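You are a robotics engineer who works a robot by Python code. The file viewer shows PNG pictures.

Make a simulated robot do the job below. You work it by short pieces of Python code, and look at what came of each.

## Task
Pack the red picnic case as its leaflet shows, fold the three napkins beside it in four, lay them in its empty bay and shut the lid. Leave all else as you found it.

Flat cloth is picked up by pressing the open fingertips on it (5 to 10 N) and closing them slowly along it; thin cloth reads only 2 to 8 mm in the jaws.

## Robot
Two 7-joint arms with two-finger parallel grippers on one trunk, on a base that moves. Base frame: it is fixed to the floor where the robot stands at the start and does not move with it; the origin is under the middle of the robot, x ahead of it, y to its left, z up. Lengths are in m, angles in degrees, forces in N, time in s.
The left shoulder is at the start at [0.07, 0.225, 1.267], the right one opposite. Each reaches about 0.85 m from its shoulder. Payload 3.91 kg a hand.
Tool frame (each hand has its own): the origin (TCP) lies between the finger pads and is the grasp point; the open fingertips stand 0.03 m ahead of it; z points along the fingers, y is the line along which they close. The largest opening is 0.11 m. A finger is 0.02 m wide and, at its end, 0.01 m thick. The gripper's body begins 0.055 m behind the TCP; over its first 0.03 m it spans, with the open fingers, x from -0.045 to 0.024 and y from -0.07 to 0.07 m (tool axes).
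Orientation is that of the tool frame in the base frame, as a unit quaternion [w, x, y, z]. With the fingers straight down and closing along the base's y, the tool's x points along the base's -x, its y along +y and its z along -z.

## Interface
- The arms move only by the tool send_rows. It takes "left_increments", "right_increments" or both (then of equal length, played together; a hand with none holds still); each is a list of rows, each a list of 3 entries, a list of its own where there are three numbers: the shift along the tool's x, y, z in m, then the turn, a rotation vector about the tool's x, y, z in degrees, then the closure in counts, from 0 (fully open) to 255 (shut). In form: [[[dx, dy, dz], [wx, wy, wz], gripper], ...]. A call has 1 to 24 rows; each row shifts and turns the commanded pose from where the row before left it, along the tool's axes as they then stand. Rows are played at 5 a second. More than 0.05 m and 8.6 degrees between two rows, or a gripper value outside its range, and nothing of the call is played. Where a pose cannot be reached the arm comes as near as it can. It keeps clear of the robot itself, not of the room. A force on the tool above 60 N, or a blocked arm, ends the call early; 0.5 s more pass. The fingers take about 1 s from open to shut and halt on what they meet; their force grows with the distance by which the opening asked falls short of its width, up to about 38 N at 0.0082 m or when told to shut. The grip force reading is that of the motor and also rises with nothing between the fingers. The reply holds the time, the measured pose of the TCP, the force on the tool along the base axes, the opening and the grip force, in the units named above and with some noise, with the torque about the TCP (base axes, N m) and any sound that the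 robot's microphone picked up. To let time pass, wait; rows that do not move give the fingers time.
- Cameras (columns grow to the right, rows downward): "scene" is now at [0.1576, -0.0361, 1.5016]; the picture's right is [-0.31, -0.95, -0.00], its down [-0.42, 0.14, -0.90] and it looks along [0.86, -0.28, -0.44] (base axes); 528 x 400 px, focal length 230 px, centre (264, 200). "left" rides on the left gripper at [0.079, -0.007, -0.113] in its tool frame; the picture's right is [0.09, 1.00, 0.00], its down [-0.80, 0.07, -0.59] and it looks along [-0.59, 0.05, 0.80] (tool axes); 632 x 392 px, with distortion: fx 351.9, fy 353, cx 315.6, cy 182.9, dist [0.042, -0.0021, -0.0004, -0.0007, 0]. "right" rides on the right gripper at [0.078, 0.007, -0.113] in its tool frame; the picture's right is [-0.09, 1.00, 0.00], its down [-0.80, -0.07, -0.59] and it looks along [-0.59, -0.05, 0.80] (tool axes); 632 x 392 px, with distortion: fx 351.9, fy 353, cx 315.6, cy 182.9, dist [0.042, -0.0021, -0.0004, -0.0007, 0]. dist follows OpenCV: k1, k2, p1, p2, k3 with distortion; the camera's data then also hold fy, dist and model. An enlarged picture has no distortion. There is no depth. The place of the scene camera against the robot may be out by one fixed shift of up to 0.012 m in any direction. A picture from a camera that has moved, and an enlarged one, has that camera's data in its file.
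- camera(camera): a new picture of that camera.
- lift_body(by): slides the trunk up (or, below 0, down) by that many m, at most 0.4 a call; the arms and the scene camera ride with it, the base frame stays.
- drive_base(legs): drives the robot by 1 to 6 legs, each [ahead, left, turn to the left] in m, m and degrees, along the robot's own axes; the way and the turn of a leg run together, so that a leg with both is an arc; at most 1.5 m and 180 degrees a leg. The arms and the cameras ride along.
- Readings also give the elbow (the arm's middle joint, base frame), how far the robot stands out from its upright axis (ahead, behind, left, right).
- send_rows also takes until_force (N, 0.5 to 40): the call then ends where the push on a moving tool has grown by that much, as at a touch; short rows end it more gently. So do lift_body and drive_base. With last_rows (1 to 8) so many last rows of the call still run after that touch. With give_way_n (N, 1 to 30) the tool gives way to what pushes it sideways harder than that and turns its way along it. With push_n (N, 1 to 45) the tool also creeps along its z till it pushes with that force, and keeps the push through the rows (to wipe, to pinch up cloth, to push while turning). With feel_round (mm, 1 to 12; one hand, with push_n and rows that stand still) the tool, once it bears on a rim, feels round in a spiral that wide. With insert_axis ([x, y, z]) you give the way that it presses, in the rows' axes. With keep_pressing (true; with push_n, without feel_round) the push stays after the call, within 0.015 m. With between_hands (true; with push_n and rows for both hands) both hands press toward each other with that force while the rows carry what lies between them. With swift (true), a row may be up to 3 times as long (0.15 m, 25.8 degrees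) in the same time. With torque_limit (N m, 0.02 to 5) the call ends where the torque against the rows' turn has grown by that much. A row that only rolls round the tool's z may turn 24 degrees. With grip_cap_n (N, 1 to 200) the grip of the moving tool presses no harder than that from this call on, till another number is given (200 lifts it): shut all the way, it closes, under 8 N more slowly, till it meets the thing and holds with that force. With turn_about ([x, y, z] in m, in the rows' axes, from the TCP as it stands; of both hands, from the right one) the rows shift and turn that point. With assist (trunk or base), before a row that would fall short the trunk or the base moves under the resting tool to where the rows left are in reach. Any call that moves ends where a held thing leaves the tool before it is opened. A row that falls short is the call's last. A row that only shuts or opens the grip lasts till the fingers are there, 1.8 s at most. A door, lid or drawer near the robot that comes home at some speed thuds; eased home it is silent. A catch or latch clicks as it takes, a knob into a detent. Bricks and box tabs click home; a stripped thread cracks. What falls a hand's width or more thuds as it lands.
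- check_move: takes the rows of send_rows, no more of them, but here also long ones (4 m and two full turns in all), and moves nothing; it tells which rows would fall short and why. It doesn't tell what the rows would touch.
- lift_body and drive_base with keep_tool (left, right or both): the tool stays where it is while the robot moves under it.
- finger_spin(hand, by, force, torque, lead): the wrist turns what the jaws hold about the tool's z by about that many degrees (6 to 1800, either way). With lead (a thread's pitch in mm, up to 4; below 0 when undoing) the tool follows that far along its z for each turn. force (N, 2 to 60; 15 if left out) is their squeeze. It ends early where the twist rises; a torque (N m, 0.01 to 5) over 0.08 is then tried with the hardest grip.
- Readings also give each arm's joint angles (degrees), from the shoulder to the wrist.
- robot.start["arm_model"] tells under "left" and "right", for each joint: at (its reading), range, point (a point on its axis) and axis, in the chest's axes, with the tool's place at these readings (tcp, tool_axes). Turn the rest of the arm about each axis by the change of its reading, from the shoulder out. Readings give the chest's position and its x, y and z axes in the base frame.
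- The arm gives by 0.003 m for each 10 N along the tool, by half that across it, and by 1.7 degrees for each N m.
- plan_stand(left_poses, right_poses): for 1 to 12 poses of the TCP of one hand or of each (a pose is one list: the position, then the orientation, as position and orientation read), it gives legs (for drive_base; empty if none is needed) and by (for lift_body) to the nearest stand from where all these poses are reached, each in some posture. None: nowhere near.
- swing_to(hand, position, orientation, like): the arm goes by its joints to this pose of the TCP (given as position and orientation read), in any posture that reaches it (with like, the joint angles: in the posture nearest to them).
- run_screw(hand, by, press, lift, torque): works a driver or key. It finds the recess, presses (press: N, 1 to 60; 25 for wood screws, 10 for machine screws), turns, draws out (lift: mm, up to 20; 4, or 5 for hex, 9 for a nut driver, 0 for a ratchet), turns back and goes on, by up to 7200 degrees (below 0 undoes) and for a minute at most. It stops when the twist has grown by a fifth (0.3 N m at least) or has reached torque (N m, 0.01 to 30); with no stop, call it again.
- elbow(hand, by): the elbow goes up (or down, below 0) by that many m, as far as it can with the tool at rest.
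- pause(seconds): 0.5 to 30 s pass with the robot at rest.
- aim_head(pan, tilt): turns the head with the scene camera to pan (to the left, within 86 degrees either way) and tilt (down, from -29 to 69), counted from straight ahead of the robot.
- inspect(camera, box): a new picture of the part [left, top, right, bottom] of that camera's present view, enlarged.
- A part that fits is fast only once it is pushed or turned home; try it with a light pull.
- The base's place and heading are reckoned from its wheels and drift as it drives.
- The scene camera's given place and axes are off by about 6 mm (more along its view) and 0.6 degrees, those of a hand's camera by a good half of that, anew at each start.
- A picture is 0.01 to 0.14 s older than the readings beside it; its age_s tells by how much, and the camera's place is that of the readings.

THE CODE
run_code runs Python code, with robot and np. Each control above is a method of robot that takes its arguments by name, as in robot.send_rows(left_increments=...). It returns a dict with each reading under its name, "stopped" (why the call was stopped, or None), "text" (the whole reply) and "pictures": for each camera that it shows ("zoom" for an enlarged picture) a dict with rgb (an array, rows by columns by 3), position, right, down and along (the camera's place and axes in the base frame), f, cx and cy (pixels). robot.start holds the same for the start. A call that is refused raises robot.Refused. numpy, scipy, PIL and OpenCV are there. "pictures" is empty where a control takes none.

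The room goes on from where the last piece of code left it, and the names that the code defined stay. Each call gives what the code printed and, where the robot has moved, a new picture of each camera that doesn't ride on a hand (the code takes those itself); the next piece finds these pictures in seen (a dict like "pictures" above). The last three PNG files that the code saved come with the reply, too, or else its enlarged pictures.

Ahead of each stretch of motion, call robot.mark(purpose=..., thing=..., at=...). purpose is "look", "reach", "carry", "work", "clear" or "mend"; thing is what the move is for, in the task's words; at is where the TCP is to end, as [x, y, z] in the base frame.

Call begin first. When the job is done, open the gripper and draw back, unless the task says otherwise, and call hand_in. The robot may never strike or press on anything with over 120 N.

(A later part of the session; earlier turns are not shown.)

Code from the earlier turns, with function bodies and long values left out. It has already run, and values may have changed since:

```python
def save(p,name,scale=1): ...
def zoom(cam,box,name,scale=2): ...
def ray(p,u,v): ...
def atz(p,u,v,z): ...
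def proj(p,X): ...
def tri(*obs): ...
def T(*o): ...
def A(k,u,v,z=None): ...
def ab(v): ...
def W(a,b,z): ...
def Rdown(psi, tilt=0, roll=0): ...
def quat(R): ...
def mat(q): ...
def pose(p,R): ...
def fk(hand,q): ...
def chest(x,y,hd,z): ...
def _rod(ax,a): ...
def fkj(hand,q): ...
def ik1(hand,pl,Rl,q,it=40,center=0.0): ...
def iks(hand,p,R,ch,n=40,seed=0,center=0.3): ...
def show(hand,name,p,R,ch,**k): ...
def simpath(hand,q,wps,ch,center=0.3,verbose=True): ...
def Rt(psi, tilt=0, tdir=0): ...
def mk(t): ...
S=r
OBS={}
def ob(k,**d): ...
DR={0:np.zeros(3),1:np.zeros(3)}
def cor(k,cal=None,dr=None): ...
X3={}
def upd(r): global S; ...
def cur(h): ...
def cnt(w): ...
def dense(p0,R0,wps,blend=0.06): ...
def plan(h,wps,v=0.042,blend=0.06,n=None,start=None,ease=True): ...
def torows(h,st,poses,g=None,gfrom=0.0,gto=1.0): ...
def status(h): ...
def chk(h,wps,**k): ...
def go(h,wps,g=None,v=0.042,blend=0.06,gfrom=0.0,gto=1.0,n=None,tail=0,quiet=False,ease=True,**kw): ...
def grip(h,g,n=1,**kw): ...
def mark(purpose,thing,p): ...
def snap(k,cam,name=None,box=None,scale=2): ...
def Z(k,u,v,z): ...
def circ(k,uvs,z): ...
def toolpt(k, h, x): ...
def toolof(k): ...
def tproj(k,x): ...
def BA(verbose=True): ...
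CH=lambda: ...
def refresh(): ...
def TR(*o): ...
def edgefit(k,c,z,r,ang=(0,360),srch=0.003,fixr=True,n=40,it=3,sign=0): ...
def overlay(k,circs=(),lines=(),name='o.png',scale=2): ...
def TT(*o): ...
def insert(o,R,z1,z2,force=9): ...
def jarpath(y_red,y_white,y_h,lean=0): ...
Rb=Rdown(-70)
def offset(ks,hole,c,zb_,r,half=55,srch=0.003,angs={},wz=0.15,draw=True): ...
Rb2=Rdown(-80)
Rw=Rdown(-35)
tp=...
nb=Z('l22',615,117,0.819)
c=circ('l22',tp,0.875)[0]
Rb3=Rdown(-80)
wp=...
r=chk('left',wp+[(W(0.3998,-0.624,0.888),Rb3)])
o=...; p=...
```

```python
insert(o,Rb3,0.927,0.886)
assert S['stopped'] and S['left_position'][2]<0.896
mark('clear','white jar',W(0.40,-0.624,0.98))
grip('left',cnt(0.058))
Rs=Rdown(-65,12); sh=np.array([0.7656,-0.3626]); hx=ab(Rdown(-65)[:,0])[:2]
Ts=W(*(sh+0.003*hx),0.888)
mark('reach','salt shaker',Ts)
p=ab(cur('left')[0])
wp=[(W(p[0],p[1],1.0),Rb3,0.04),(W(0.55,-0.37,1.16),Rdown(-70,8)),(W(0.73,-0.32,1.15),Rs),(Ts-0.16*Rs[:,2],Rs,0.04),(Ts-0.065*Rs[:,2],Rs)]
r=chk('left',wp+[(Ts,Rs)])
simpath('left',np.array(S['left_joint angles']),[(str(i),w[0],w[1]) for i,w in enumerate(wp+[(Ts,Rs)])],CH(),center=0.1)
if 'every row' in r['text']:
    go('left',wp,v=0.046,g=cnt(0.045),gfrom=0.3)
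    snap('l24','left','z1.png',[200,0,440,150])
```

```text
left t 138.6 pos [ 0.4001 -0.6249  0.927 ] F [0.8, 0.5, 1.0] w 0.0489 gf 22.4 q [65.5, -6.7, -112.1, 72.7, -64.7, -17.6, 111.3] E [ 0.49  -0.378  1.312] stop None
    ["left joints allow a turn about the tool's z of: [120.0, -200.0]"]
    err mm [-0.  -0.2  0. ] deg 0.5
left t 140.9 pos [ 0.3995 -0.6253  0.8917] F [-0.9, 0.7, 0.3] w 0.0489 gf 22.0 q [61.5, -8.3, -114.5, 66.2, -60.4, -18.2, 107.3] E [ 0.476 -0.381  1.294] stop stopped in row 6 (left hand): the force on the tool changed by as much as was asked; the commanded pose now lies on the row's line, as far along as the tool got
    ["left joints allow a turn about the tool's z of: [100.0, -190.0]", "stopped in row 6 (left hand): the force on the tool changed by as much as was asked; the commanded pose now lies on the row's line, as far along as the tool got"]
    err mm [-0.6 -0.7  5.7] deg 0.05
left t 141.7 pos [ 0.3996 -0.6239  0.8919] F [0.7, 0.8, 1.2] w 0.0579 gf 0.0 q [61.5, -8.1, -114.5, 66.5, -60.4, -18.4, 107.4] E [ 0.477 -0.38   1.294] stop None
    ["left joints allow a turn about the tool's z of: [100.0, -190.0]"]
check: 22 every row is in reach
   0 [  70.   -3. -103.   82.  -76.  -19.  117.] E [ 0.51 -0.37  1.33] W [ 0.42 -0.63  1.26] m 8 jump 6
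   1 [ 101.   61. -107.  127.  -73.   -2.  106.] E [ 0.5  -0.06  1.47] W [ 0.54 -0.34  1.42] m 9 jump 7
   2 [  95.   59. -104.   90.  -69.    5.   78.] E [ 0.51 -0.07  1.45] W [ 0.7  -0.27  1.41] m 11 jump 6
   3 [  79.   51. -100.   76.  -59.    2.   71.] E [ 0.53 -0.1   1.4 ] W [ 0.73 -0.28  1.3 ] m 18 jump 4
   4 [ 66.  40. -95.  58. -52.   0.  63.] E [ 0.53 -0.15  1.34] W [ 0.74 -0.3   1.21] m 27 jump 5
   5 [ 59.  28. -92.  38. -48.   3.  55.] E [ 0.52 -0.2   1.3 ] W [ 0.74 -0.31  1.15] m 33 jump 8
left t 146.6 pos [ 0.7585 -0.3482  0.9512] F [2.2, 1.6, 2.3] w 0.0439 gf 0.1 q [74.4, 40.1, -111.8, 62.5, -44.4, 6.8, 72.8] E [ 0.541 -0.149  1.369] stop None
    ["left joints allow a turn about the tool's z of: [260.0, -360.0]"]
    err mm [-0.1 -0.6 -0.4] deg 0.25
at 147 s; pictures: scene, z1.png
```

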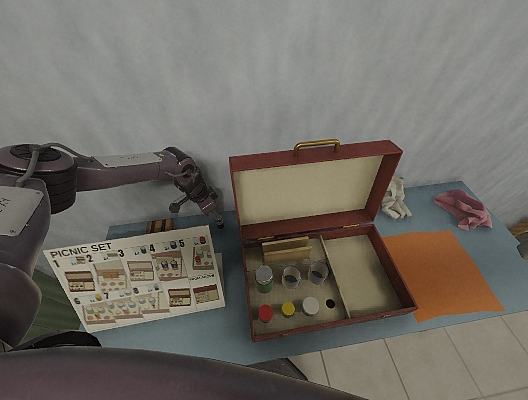

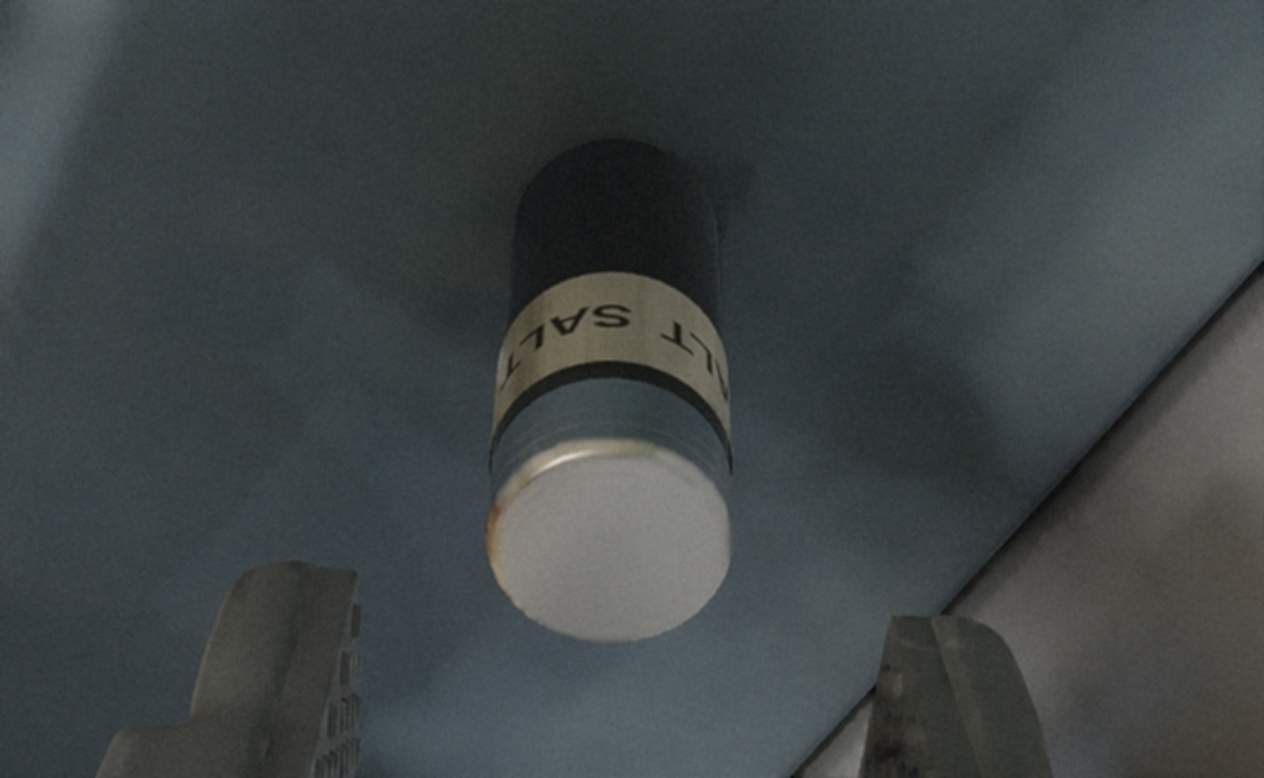

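```python
tp=[(487,540),(520,610),(610,642),(695,615),(732,545),(700,470),(610,438),(520,470)]
for z in (0.880,0.884,0.888): print(z,circ('l24',tp,z)[:2])
c=circ('l24',tp,0.884)[0]; assert np.linalg.norm(c-sh)<0.004
c=(c+sh)/2; Ts=W(*(c+0.003*hx),0.888)
go('left',[(Ts,Rs)],v=0.025)
grip('left',255,grip_cap_n=20)
Rb4=Rdown(-80,12); t4=np.array([0.3991,-0.6922])+0.003*ab(Rdown(-80)[:,0])[:2]
mark('carry','salt shaker',W(*t4,0.895))
wp=[(Ts-0.16*Rs[:,2],Rs,0.04),(W(0.72,-0.32,1.19),Rs),(W(0.55,-0.38,1.19),Rdown(-70,12)),(W(*t4,1.03),Rb4,0.04),(W(*t4,0.944),Rb4)]
r=chk('left',wp+[(W(*t4,0.89),Rb4)])
if 'every row' in r['text'] and 0.02<S['left_grip_width']<0.03:
    go('left',wp,v=0.046)
    snap('s25','scene','z1.png',[290,270,370,330])
    snap('l25','left','l.png',[220,0,420,124])
    p=ab(cur('left')[0]); o=offset(['l25'],'B4',p[:2]-0.003*ab(Rdown(-80)[:,0])[:2],p[2]-0.069,0.013,wz=0.4,draw=1.5)
```

```text
0.88 (array([ 0.767 , -0.3673]), np.float64(0.0132))
0.884 (array([ 0.7656, -0.3648]), np.float64(0.0129))
0.888 (array([ 0.7642, -0.3622]), np.float64(0.0126))
left t 147.8 pos [ 0.764  -0.3618  0.8885] F [1.6, 1.3, 2.1] w 0.0439 gf 0.2 q [65.9, 29.3, -111.8, 44.6, -39.6, 11.3, 70.4] E [ 0.537 -0.198  1.324] stop None
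    ["left joints allow a turn about the tool's z of: [270.0, -360.0]"]
    err mm [-0.3 -0.8  0.5] deg 0.14
left t 149.1 pos [ 0.7649 -0.3615  0.8884] F [2.0, -0.4, 2.0] w 0.025 gf 16.9 q [65.9, 29.0, -111.9, 44.0, -39.9, 11.7, 70.3] E [ 0.537 -0.201  1.324] stop None
    ["left joints allow a turn about the tool's z of: [270.0, -360.0]"]
check: 24 every row is in reach
left t 154.6 pos [ 0.3988 -0.6886  0.9447] F [1.8, -0.1, 1.8] w 0.0249 gf 18.9 q [70.1, -10.1, -116.2, 73.4, -51.8, -17.8, 113.7] E [ 0.489 -0.396  1.334] stop None
    ["left joints allow a turn about the tool's z of: [70.0, -160.0]"]
    err mm [0.2 0.6 0.7] deg 0.25
l25 hole (array([ 0.3988, -0.6928]), 0.0143, 0.04) item (array([ 0.3987, -0.6922]), 0.013, 0.03) off [ 0.0002 -0.0006]
move by [ 0.0002 -0.0006] dz 1.4848496668334868e-19 res [0. 0. 0.]
at 155 s; pictures: scene, z1.png, l.png, o0.png
```

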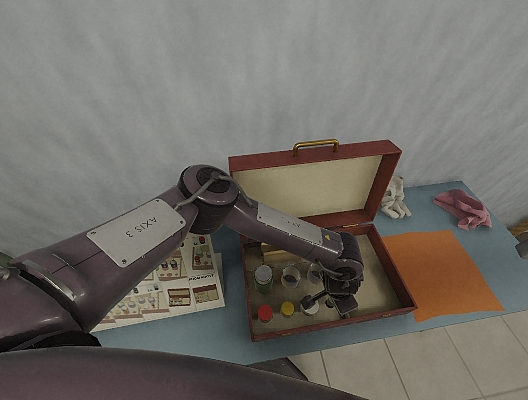

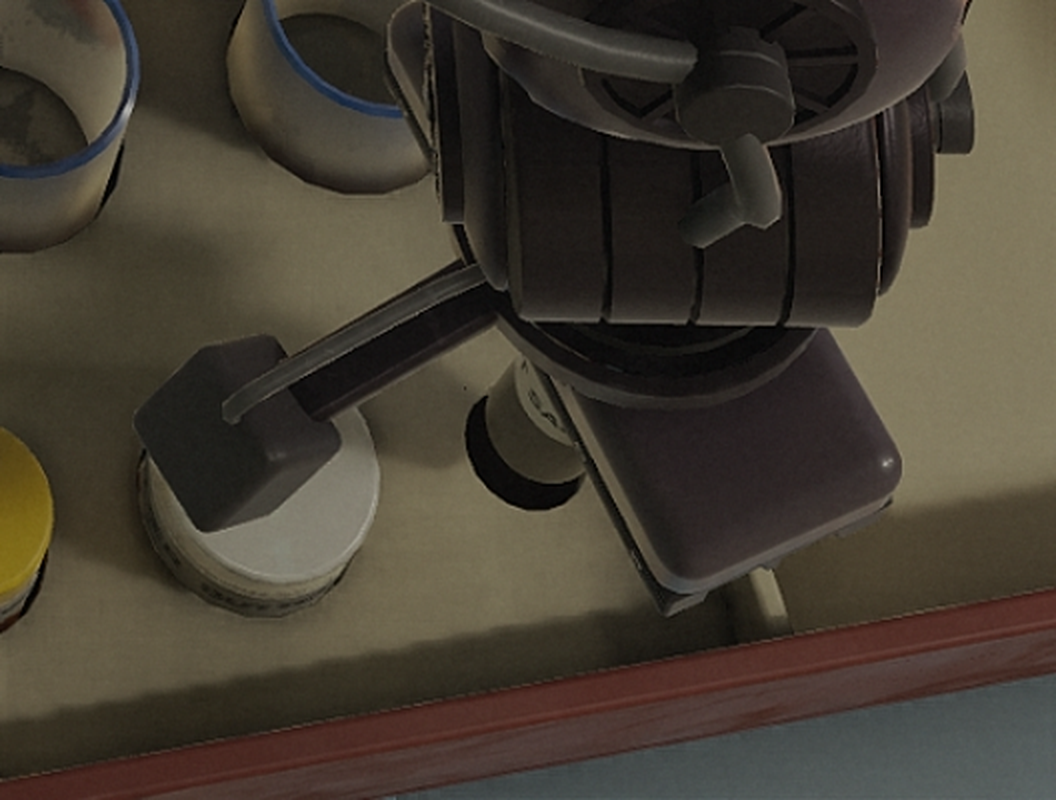

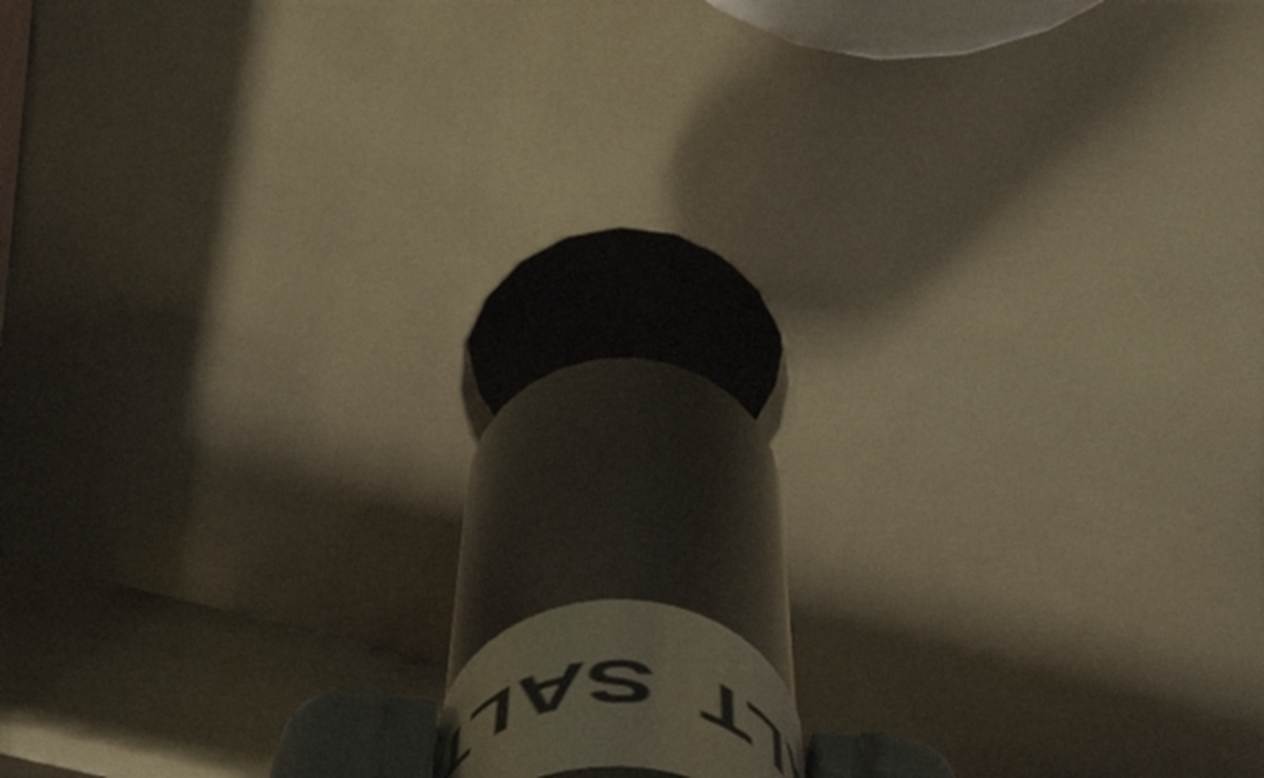

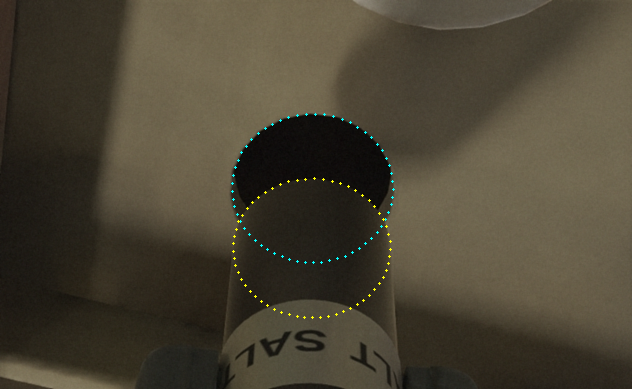

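```python
o=offset(['s25','l25'],'B4',p[:2]-0.003*ab(Rdown(-80)[:,0])[:2],p[2]-0.069,0.013,wz=0.4,draw=False)
insert(o,Rb4,0.931,0.890)
assert S['stopped'] and S['left_position'][2]<0.90
mark('clear','salt shaker',W(0.399,-0.689,1.0))
grip('left',cnt(0.040))
snap('s26','scene','z1.png',[370,165,510,271])
snap('s26b','scene','z2.png',[375,220,515,326])
snap('r26','right','r.png')
```

```text
s25 hole (array([ 0.3992, -0.691 ]), 0.0143, 0.04) item (array([ 0.3991, -0.6901]), 0.013, 0.04) off [ 0.0001 -0.0008]
l25 hole (array([ 0.3988, -0.6928]), 0.0143, 0.04) item (array([ 0.3987, -0.6922]), 0.013, 0.03) off [ 0.0002 -0.0006]
move by [ 0.0002 -0.0008] dz 0.00016433189481487919 res [ 0.0001  0.0001 -0.0001 -0.0001  0.0001]
left t 155.3 pos [ 0.3989 -0.6899  0.9312] F [1.6, 0.3, 0.7] w 0.0249 gf 19.4 q [68.6, -10.6, -117.4, 71.2, -49.7, -17.6, 111.6] E [ 0.485 -0.397  1.327] stop None
    ["left joints allow a turn about the tool's z of: [60.0, -160.0]"]
    err mm [-0.  -0.4  0.2] deg 0.54
left t 157.6 pos [ 0.399  -0.6903  0.8962] F [0.9, 0.9, 1.2] w 0.0249 gf 18.8 q [62.8, -12.0, -117.8, 63.8, -47.4, -18.8, 106.3] E [ 0.469 -0.398  1.301] stop stopped in row 6 (left hand): the force on the tool changed by as much as was asked; the commanded pose now lies on the row's line, as far along as the tool got
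    ["left joints allow a turn about the tool's z of: [50.0, -160.0]", "stopped in row 6 (left hand): the force on the tool changed by as much as was asked; the commanded pose now lies on the row's line, as far along as the tool got"]
    err mm [ 0.  -0.9  6.2] deg 0.22
left t 158.5 pos [ 0.3988 -0.6896  0.8964] F [0.9, 0.9, 1.4] w 0.0399 gf 0.2 q [62.8, -11.9, -117.8, 63.9, -47.5, -18.8, 106.3] E [ 0.469 -0.398  1.301] stop None
    ["left joints allow a turn about the tool's z of: [50.0, -160.0]"]
at 159 s; pictures: scene, z1.png, z2.png, r.png
```

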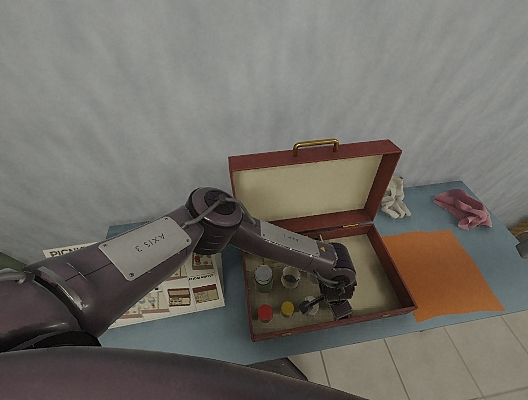

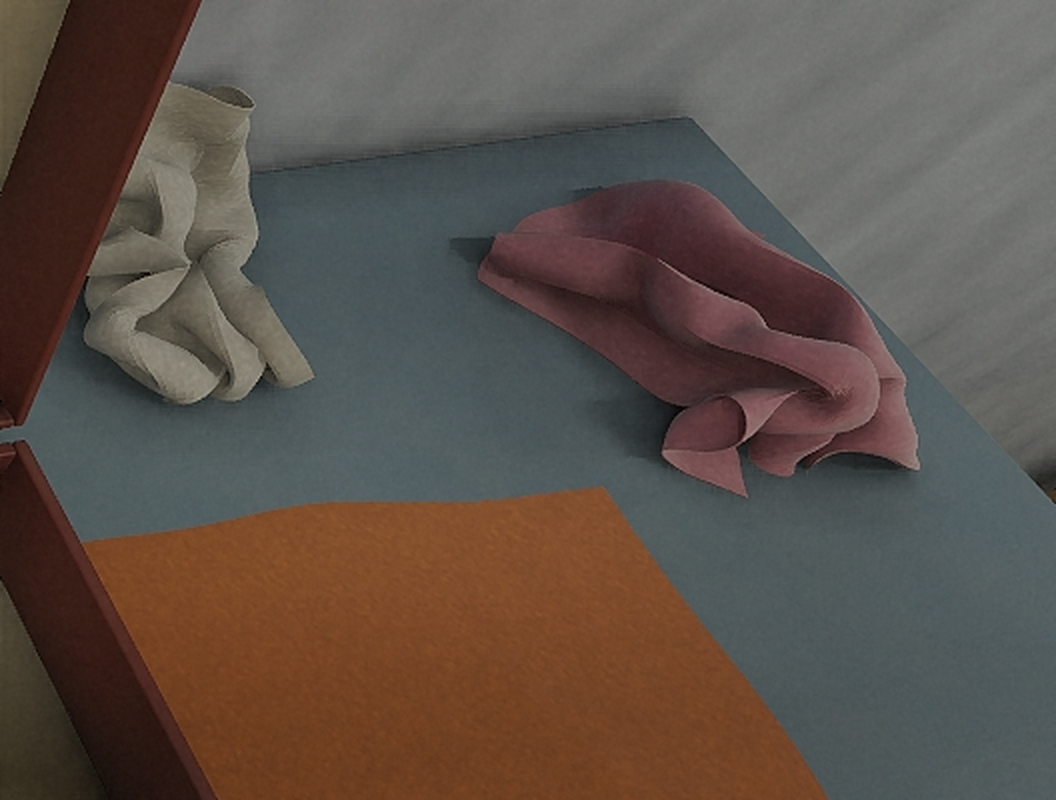

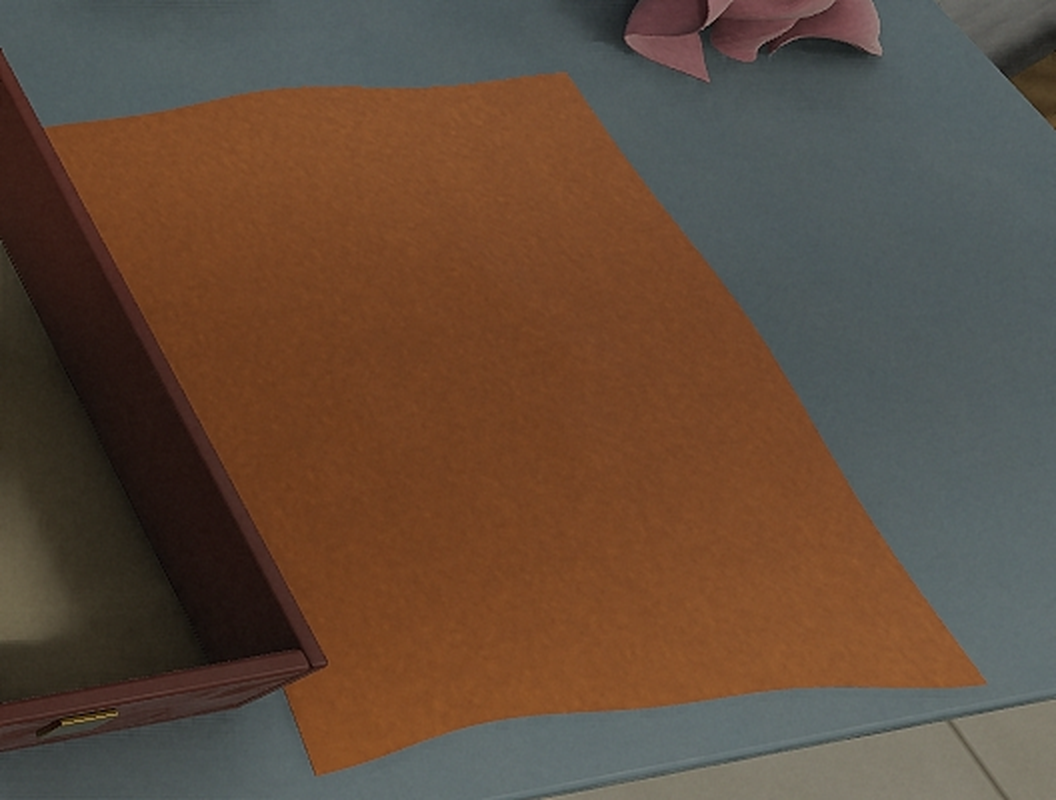

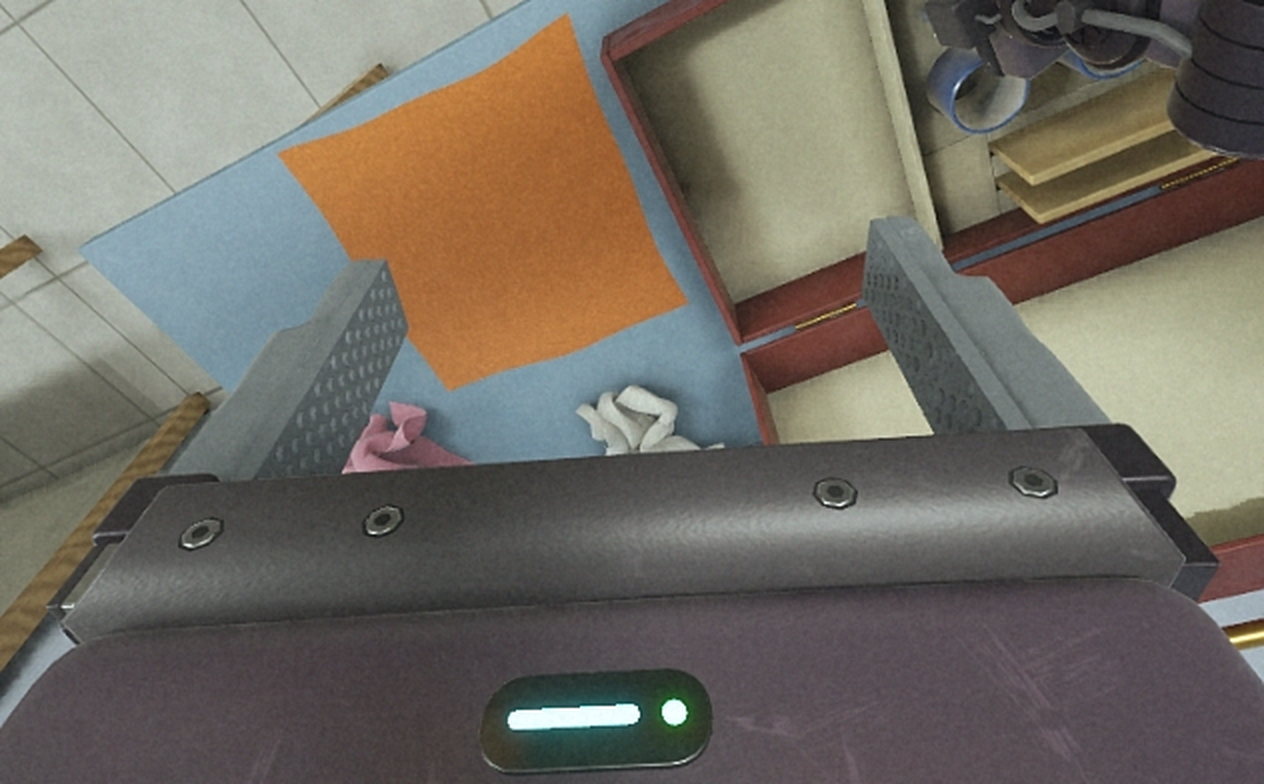

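```python
for nm,uv in dict(FL=(570,14),FR=(278,153),BR=(451,390),BL=(687,303)).items(): print(nm,Z('r26',*uv,0.821))
print('tabFR',Z('r26',81,247,0.819),'bay',Z('r26',737,305,0.826),Z('r26',604,38,0.893))
for a0,zc in ((0.08,1.33),(0.08,1.40)):
    bp=W(a0,-1.12,0); ch=chest(bp[0],bp[1],21.4,zc); print('=====',a0,zc)
    for name,p,R in [('far',W(0.59,-1.25,0.85),Rdown(90)),('near',W(0.32,-1.24,0.85),Rdown(90)),('high',W(0.45,-1.27,1.2),Rdown(90))]:
        show('right',name,p,R,ch,n=30)
    for name,p,R in [('Lfar',W(0.59,-0.98,0.85),Rdown(-90)),('Lnear',W(0.32,-0.97,0.85),Rdown(-90))]:
        show('left',name,p,R,ch,n=30)
```

```text
FL [ 0.3068 -0.9508  0.821 ]
FR [ 0.2894 -1.2513  0.821 ]
BR [ 0.5904 -1.27    0.821 ]
BL [ 0.6056 -0.9752  0.821 ]
tabFR [ 0.2786 -1.4939  0.819 ] bay [ 0.6288 -0.9274  0.826 ] [ 0.3239 -0.9254  0.893 ]
===== 0.08 1.33
far
   [ 69.  22. -99.  67. -67. -11.  43.] E [ 0.41 -1.44  1.23] W [ 0.6  -1.26  1.11] 17
   [ 15.  -3. -15.  77.  18. -92. -93.] E [ 0.24 -1.32  1.05] W [ 0.52 -1.25  1.04] 20
   [ 15.  -3.  -9.  77. -15. -92. -66.] E [ 0.24 -1.33  1.05] W [ 0.52 -1.28  1.04] 20
   [ 18.  -3.  -4.  73. -45. -92. -40.] E [ 0.26 -1.33  1.05] W [ 0.54 -1.31  1.04] 20
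near
   [  55.   40. -104.  118.  -69.  -40.   73.] E [ 0.34 -1.52  1.19] W [ 0.37 -1.25  1.1 ] 15
   [-27.  20. -36. 122.  33. -88. -82.] E [ 0.03 -1.44  1.07] W [ 0.25 -1.25  1.04] 22
   [-30.  18. -29. 123.   8. -88. -65.] E [ 0.01 -1.43  1.07] W [ 0.25 -1.27  1.04] 21
   [-30.   9. -13. 121. -48. -89. -27.] E [ 0.01 -1.38  1.06] W [ 0.29 -1.31  1.04] 23
high
   [ 138.   41. -116.  126.  -76.   33.   81.] E [ 0.31 -1.53  1.5 ] W [ 0.41 -1.26  1.45] 8
   [-32. 144.  52. 127. -64.  37.  83.] E [ 0.29 -1.51  1.54] W [ 0.41 -1.26  1.45] 3
Lfar
   [ 69.  24. -99.  68. -67. -11.  43.] E [ 0.41 -0.79  1.23] W [ 0.6  -0.97  1.11] 17
   [ 14.  -3. -14.  78.  19. -93. -94.] E [ 0.24 -0.91  1.04] W [ 0.52 -0.99  1.04] 20
   [ 14.  -2.  -7.  78. -15. -93. -66.] E [ 0.24 -0.91  1.04] W [ 0.52 -0.95  1.04] 21
   [ 17.  -2.  -3.  75. -43. -92. -43.] E [ 0.25 -0.91  1.05] W [ 0.54 -0.93  1.04] 21
Lnear
   [ 51.  48. -99. 121. -68. -42.  67.] E [ 0.31 -0.69  1.19] W [ 0.37 -0.95  1.1 ] 16
   [-33.  18. -28. 124.  30. -87. -87.] E [ 0.01 -0.81  1.08] W [ 0.25 -0.97  1.04] 20
===== 0.08 1.4
far
   [ 56.  17. -87.  50. -63. -20.  28.] E [ 0.39 -1.41  1.24] W [ 0.6  -1.27  1.11] 21
   [ 40.  14. -51.  49. -66. -47.   6.] E [ 0.35 -1.4   1.19] W [ 0.6  -1.3   1.09] 18
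   [ 25.   6. -20.  56. -51. -72. -25.] E [ 0.29 -1.37  1.14] W [ 0.56 -1.31  1.06] 29
   [ 20.   2. -14.  60. -35. -77. -44.] E [ 0.27 -1.35  1.13] W [ 0.54 -1.3   1.06] 25
   [ 16.  -4. -12.  64.   3. -81. -81.] E [ 0.25 -1.32  1.12] W [ 0.52 -1.26  1.05] 19
   [ 16.  -7. -11.  63.  20. -80. -97.] E [ 0.25 -1.3   1.12] W [ 0.52 -1.24  1.05] 16
near
   [ 43.  39. -99. 106. -56. -44.  55.] E [ 0.31 -1.52  1.22] W [ 0.36 -1.27  1.09] 28
   [ 32.  41. -86. 105. -60. -49.  49.] E [ 0.27 -1.53  1.2 ] W [ 0.36 -1.28  1.09] 24
   [ 19.  40. -71. 105. -63. -55.  40.] E [ 0.23 -1.52  1.18] W [ 0.36 -1.29  1.08] 21
   [-30.  12. -28. 109.  20. -77. -80.] E [ 0.01 -1.39  1.14] W [ 0.25 -1.25  1.06] 35
   [-23.  21. -26. 108. -34. -76. -24.] E [ 0.05 -1.44  1.13] W [ 0.29 -1.31  1.06] 36
high
   [ 125.   42. -116.  127.  -73.   20.   82.] E [ 0.34 -1.53  1.53] W [ 0.42 -1.27  1.46] 11
   [-42. 144.  50. 128. -60.  24.  85.] E [ 0.32 -1.51  1.58] W [ 0.42 -1.27  1.46] 3
Lfar
   [ 56.  19. -86.  52. -63. -20.  28.] E [ 0.39 -0.82  1.24] W [ 0.6  -0.96  1.11] 21
   [ 41.  17. -52.  51. -67. -45.   8.] E [ 0.35 -0.82  1.19] W [ 0.6  -0.93  1.09] 17
   [ 24.   7. -18.  57. -51. -73. -26.] E [ 0.29 -0.86  1.14] W [ 0.56 -0.92  1.06] 30
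   [ 19.   3. -12.  62. -36. -78. -44.] E [ 0.27 -0.88  1.12] W [ 0.54 -0.93  1.06] 26
   [ 15.  -3. -10.  66.   4. -81. -83.] E [ 0.24 -0.92  1.12] W [ 0.52 -0.97  1.05] 20
   [  18.  -11.   -7.   60.   41.  -77. -120.] E [ 0.26 -0.96  1.13] W [ 0.53 -1.02  1.06] 12
Lnear
   [ 29.  47. -83. 108. -57. -49.  44.] E [ 0.26 -0.69  1.21] W [ 0.36 -0.93  1.09] 27
   [ 15.  45. -67. 107. -60. -54.  36.] E [ 0.22 -0.69  1.19] W [ 0.36 -0.92  1.08] 24
   [-22.  26. -23. 109. -49. -72. -10.] E [ 0.07 -0.77  1.14] W [ 0.31 -0.9   1.06] 35
   [-34.   9. -21. 111.  18. -76. -85.] E [-0.   -0.85  1.14] W [ 0.25 -0.96  1.06] 32
   [-33.  14. -20. 112.  -1. -77. -65.] E [ 0.   -0.83  1.14] W [ 0.25 -0.94  1.06] 32
   [170. 145. 144. 107. -60. -66.  13.] E [ 0.12 -0.73  1.15] W [ 0.34 -0.9   1.07] 0
at 159 s; pictures: none, as the robot has not moved
```

```python
p=ab(cur('left')[0])
wp=[(W(p[0],p[1],1.02),Rb4,0.05),(W(0.50,-0.36,1.13),Rdown(-100,0))]
r=chk('left',wp)
assert 'every row' in r['text']
mark('clear','salt shaker',wp[-1][0])
go('left',wp,v=0.046)
def legto(a,b,hd):
    x,y,h=S['robot x, y, heading']; d=W(a,b,0)[:2]-[x,y]; t=np.radians(hd-h); ang=np.radians(h)+t/2
    v=np.array([[np.cos(ang),np.sin(ang)],[-np.sin(ang),np.cos(ang)]])@d/(np.sinc(t/2/np.pi))
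    return [float(v[0]),float(v[1]),float(np.degrees(t))]
leg=legto(0.07,-1.12,21.3); print(leg)
mark('reach','orange napkin',W(0.58,-0.99,0.85))
upd(robot.drive_base(legs=[leg])); print(S['stopped'],S['robot x, y, heading'],ab(np.array(S['chest position'])))
upd(robot.aim_head(pan=0,tilt=58))
status('left');status('right')
REF=2; DR[2]=np.zeros(3)
snap('s27','scene','s.png'); snap('l27','left','l.png'); snap('r27','right','r.png')
```

```text
check: 13 every row is in reach
left t 162.1 pos [ 0.4995 -0.3593  1.1286] F [0.6, 0.3, 0.3] w 0.0399 gf 0.1 q [100.6, 54.6, -112.9, 131.8, -75.0, -4.8, 86.9] E [ 0.521 -0.081  1.468] stop None
    ["left joints allow a turn about the tool's z of: [260.0, -80.0]"]
    err mm [-0.5  0.7 -1.4] deg 0.21
[0.09249642625450173, -0.7061269927225096, 21.0]
None [0.4825, -1.0116, 21.1] [ 0.0794 -1.1187  1.4406]
left t 167.4 pos [ 0.4153 -0.9277  1.1285] F [0.7, -0.4, 1.7] w 0.0399 gf 0.0 q [100.6, 54.6, -112.9, 131.8, -75.0, -4.8, 86.9] E [ 0.338 -0.66   1.468] stop None
right t 167.4 pos [ 0.4176 -1.4955  1.3583] F [1.6, 0.6, -0.1] w 0.11 gf 0.1 q [10.1, 134.0, 2.0, 123.3, -73.4, 42.9, 126.6] E [ 0.121 -1.556  1.65 ] stop None
at 167 s; pictures: scene, s.png, l.png, r.png
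```

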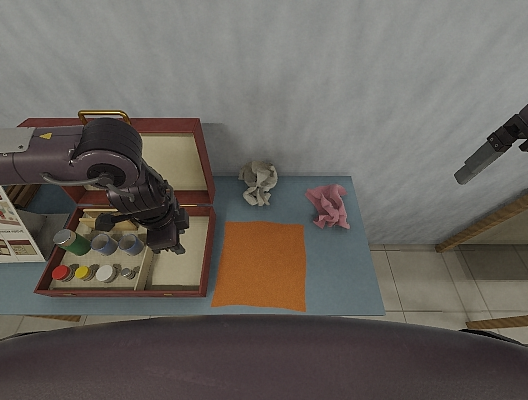

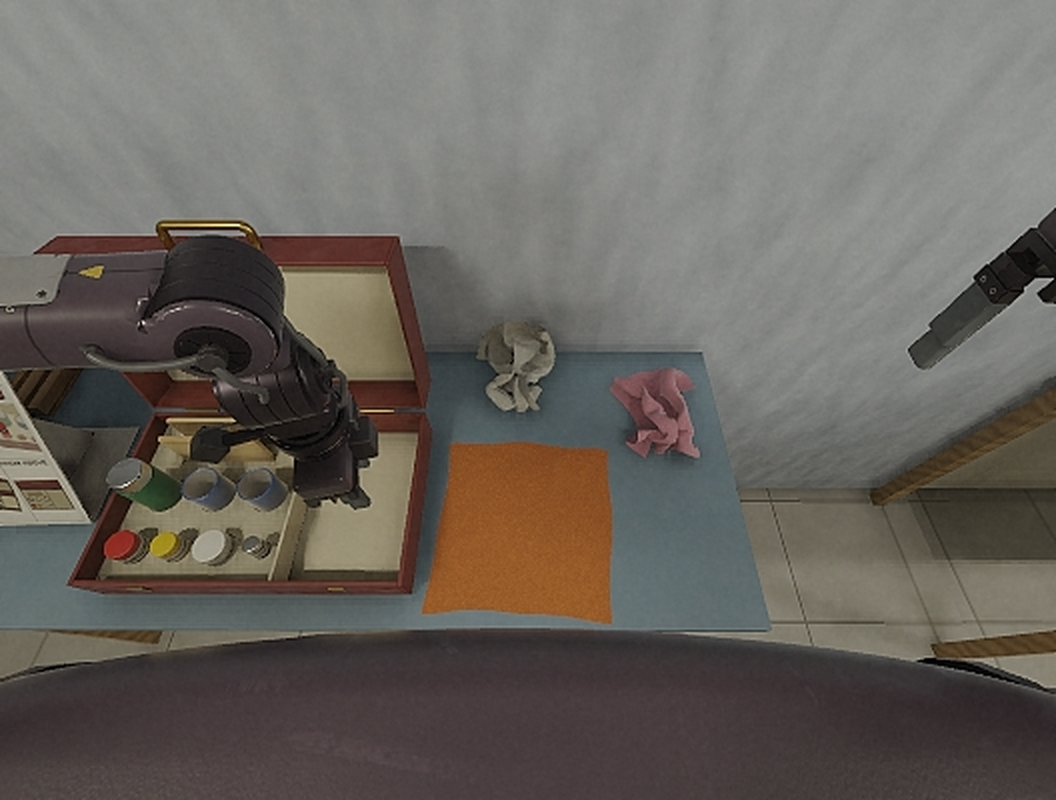

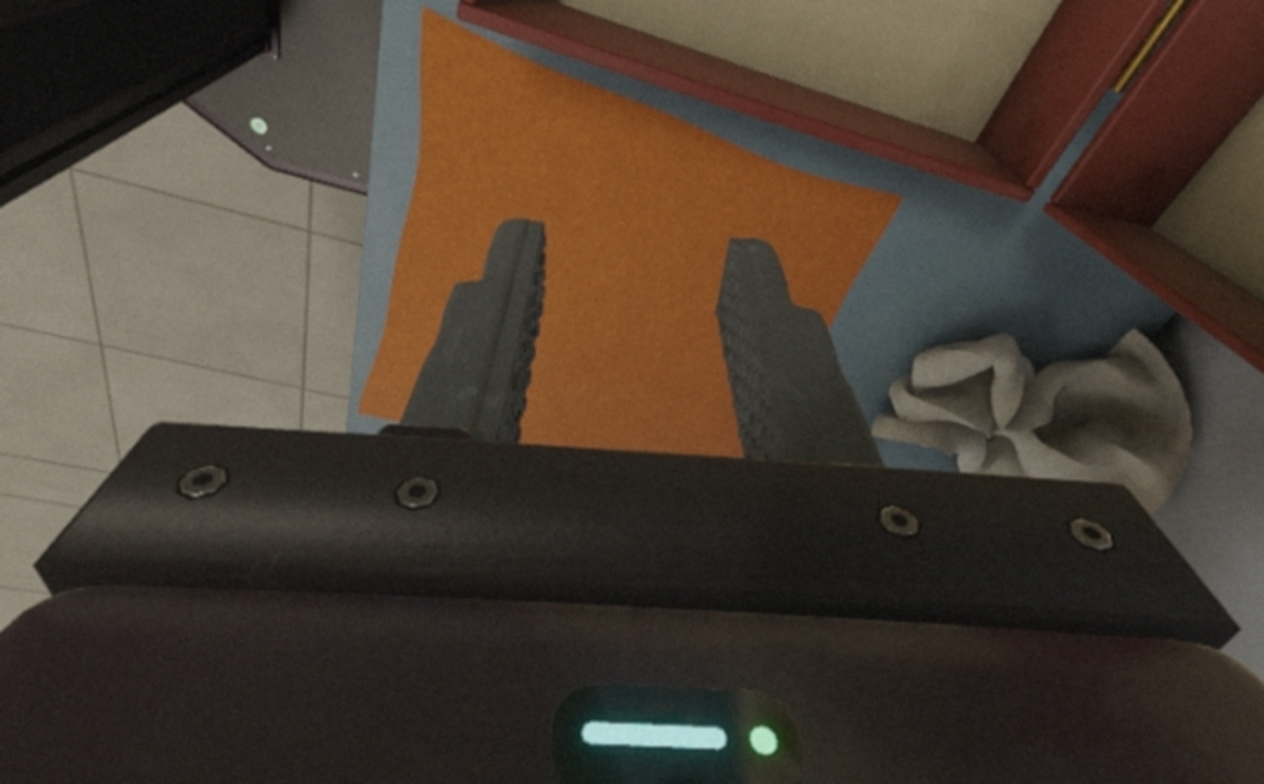

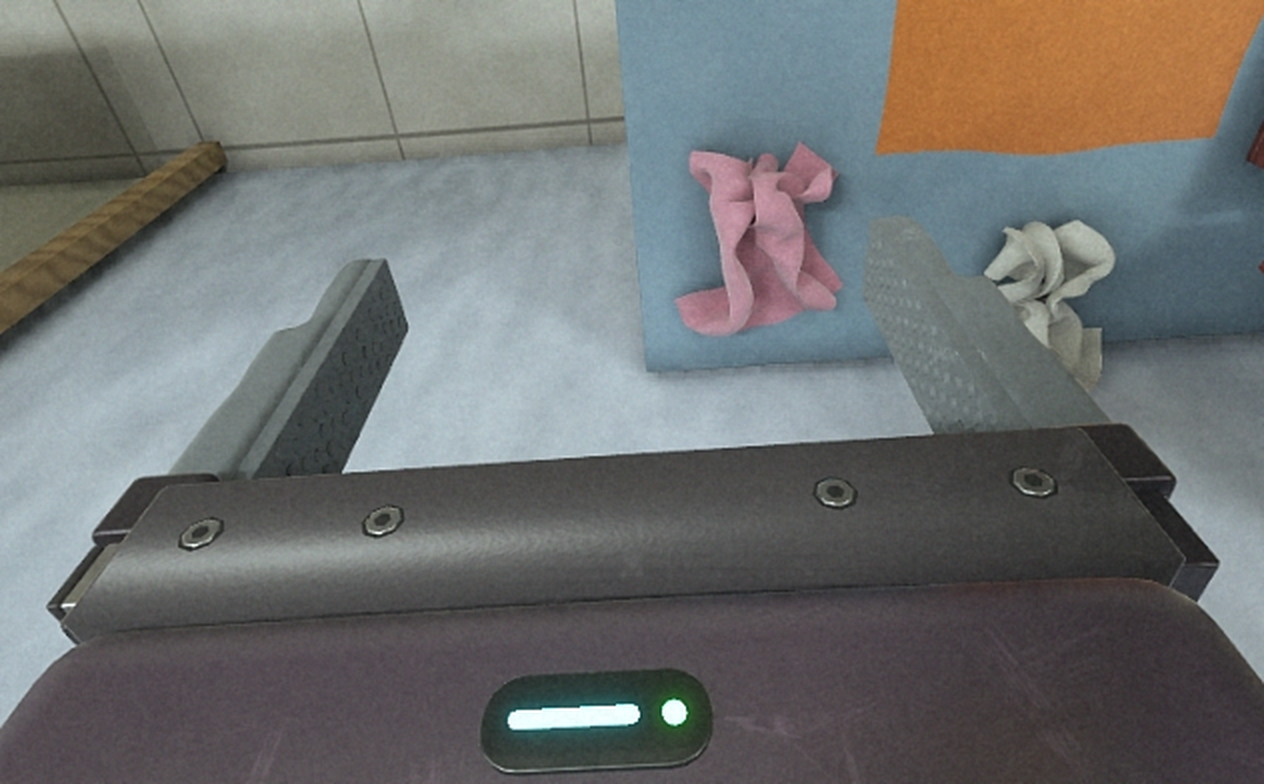

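```python
snap('s27a','scene','z1.png',[190,200,350,321])
snap('s27b','scene','z2.png',[230,150,370,256])
snap('r27a','right','z3.png',[310,50,570,211])
```

```text
at 167 s; pictures: z1.png, z2.png, z3.png
```

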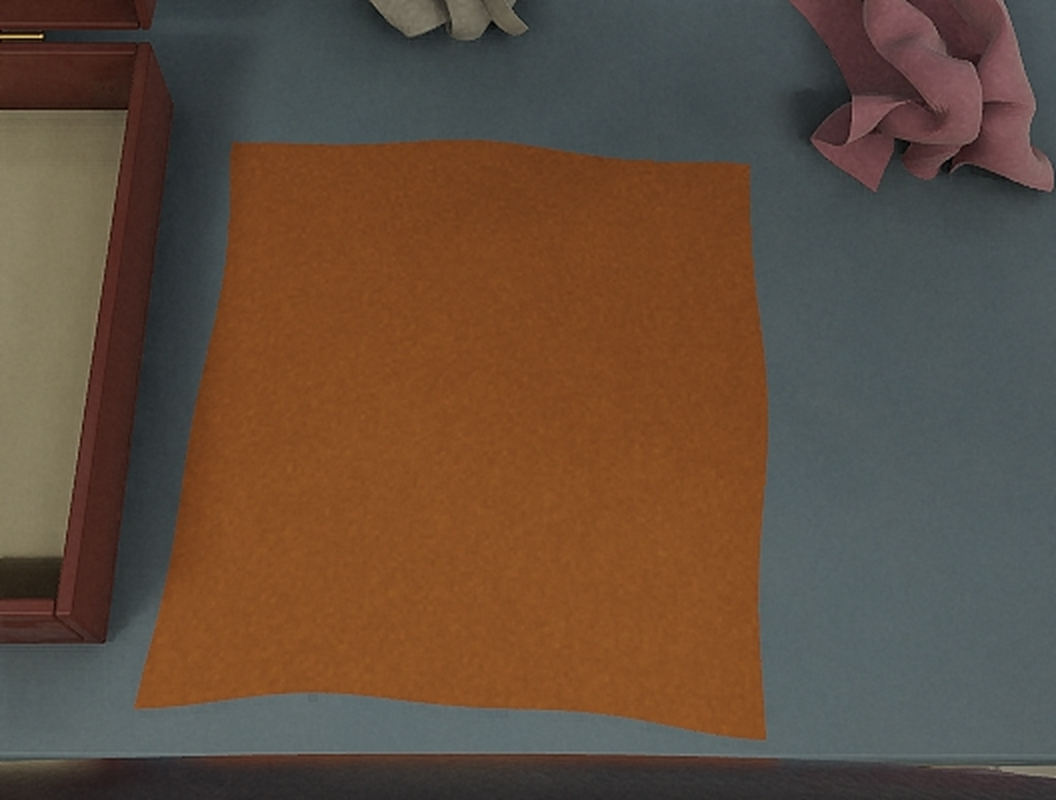

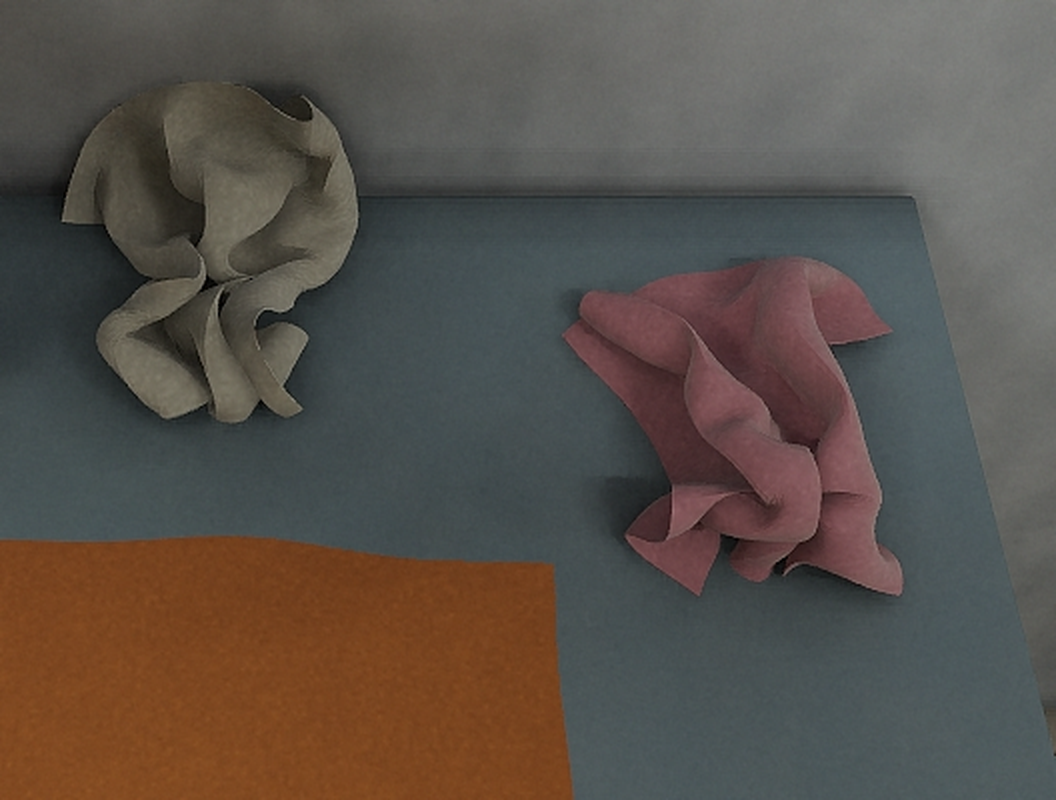

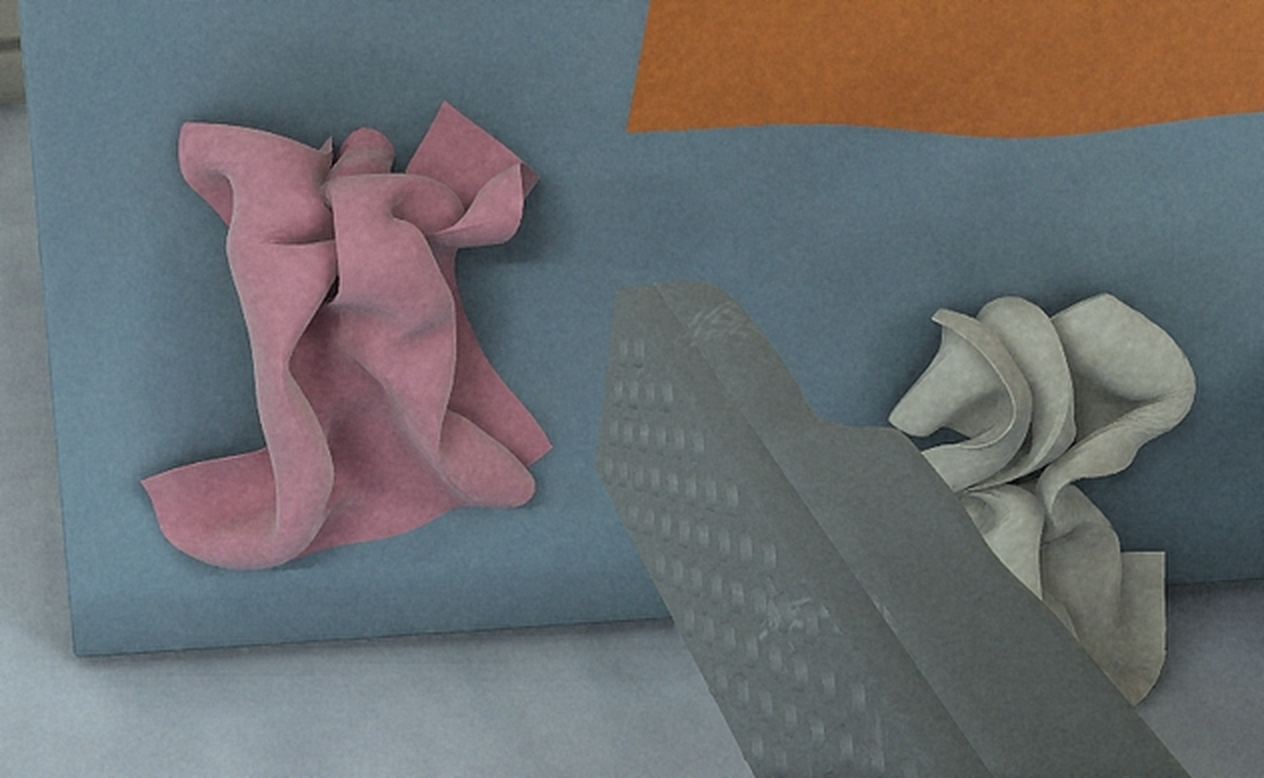

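```python
ob('s27a',orBL=(232,143),orBR=(750,163),orFL=(134,707),orFR=(767,741),cFRb=(106,643),bayBR=(127,110),hR2=(44,36),pkNL=(875,192))
ob('s27b',orBR=(554,564),tabBR=(915,197),pkNL=(698,597),pkFL=(563,334),pkFR=(893,331),pkNR=(902,596),whFL=(62,222))
ob('r27a',orBR=(628,133),tabBR=(76,656),pkNL=(444,100),pkFL=(553,447),pkFR=(140,481),pkNR=(183,123),whFL=(1165,552))
ob('r27',orBL=(1216,137))
ob('l27',orFL=(423,8),orBL=(902,197),orFR=(359,413),bayBR=(978,142),hR2=(1117,92),whFL=(1135,329))
ob('r26',orFL=(570,14),orFR=(278,153),orBR=(451,390),orBL=(687,303),tabFR=(81,247))
ob('s26b',orFL=(316,776),orFR=(987,684),orBR=(568,72),pkNL=(709,83))
ob('s27',tabFR=(770,628),lidTRo=(400,236),lidTRi=(387,264),hdl1=(171,247),hdl2=(258,249),cFLb=(81,592))
OBS['lidTRo'].pop('s27'); OBS['lidTRi'].pop('s27'); OBS['hdl1'].pop('s27'); OBS['hdl2'].pop('s27')
BA()
for n in ['orFL','orFR','orBR','orBL','bayBR','tabBR','tabFR','pkNL','pkNR','pkFL','pkFR','whFL','hR2','cFLb','lidTRi','lidTRo']: print(n,ab(X3[n]))
print(Z('s27a',106,643,0.819),Z('s27a',500,754,0.819))
```

```text
rms 1.1832523844914902 outliers [('s27', 'cFLb', array([22.1,  1.1])), ('s27a', 'bayBR', array([26.8, -0.2])), ('z9', 'hL1', array([ 1.2, -4.7])), ('z9', 'lfTR', array([ 1.8, -6. ])), ('s1', 'lidTRo', array([-0.9, -2.6])), ('r3', 'tabFR', array([-0.4, -3.5])), ('r26', 'tabFR', array([0.3, 5.6])), ('s26b', 'orBR', array([-4.5,  0.1])), [0.8, 0.4], [-0.6, 0.3], [0.4, 0.4], [-0.3, 0.3], [-0.4, 1.1], [-0.2, 0.6], [0.1, 0.0], [-0.1, 0.2], [-0.2, 0.6], [0.1, 1.6]]
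scene [0.0069 0.0062 0.0035] [0.3332 0.0716 0.2613]
left [-0.002   0.0005  0.0017] [ 0.1307  0.4827 -0.1183]
right [ 0.0007 -0.0006 -0.0037] [ 0.4831  0.0979 -0.0675]
{0: array([ 0.0053,  0.0008, -0.0121]), 1: array([ 0.0053,  0.0025, -0.0132]), 2: array([0., 0., 0.])}
orFL [ 0.3075 -0.9549  0.8177]
orFR [ 0.2877 -1.2577  0.8159]
orBR [ 0.5905 -1.2817  0.8168]
orBL [ 0.6077 -0.9807  0.82  ]
bayBR [ 0.6274 -0.9347  0.8274]
tabBR [ 0.8225 -1.5182  0.8152]
tabFR [ 0.2768 -1.5008  0.8211]
pkNL [ 0.5704 -1.3529  0.817 ]
pkNR [ 0.5673 -1.4538  0.821 ]
pkFL [ 0.7263 -1.3016  0.8222]
pkFR [ 0.7222 -1.4811  0.8264]
whFL [ 0.8085 -1.0233  0.8237]
hR2 [ 0.6396 -0.885   0.8932]
cFLb [ 0.3482 -0.4389  0.8215]
lidTRi [ 0.6958 -0.9467  1.187 ]
lidTRo [ 0.7482 -0.932   1.1857]
[ 0.3364 -0.9382  0.819 ] [ 0.2837 -1.1301  0.819 ]
at 167 s; pictures: none, as the robot has not moved
```

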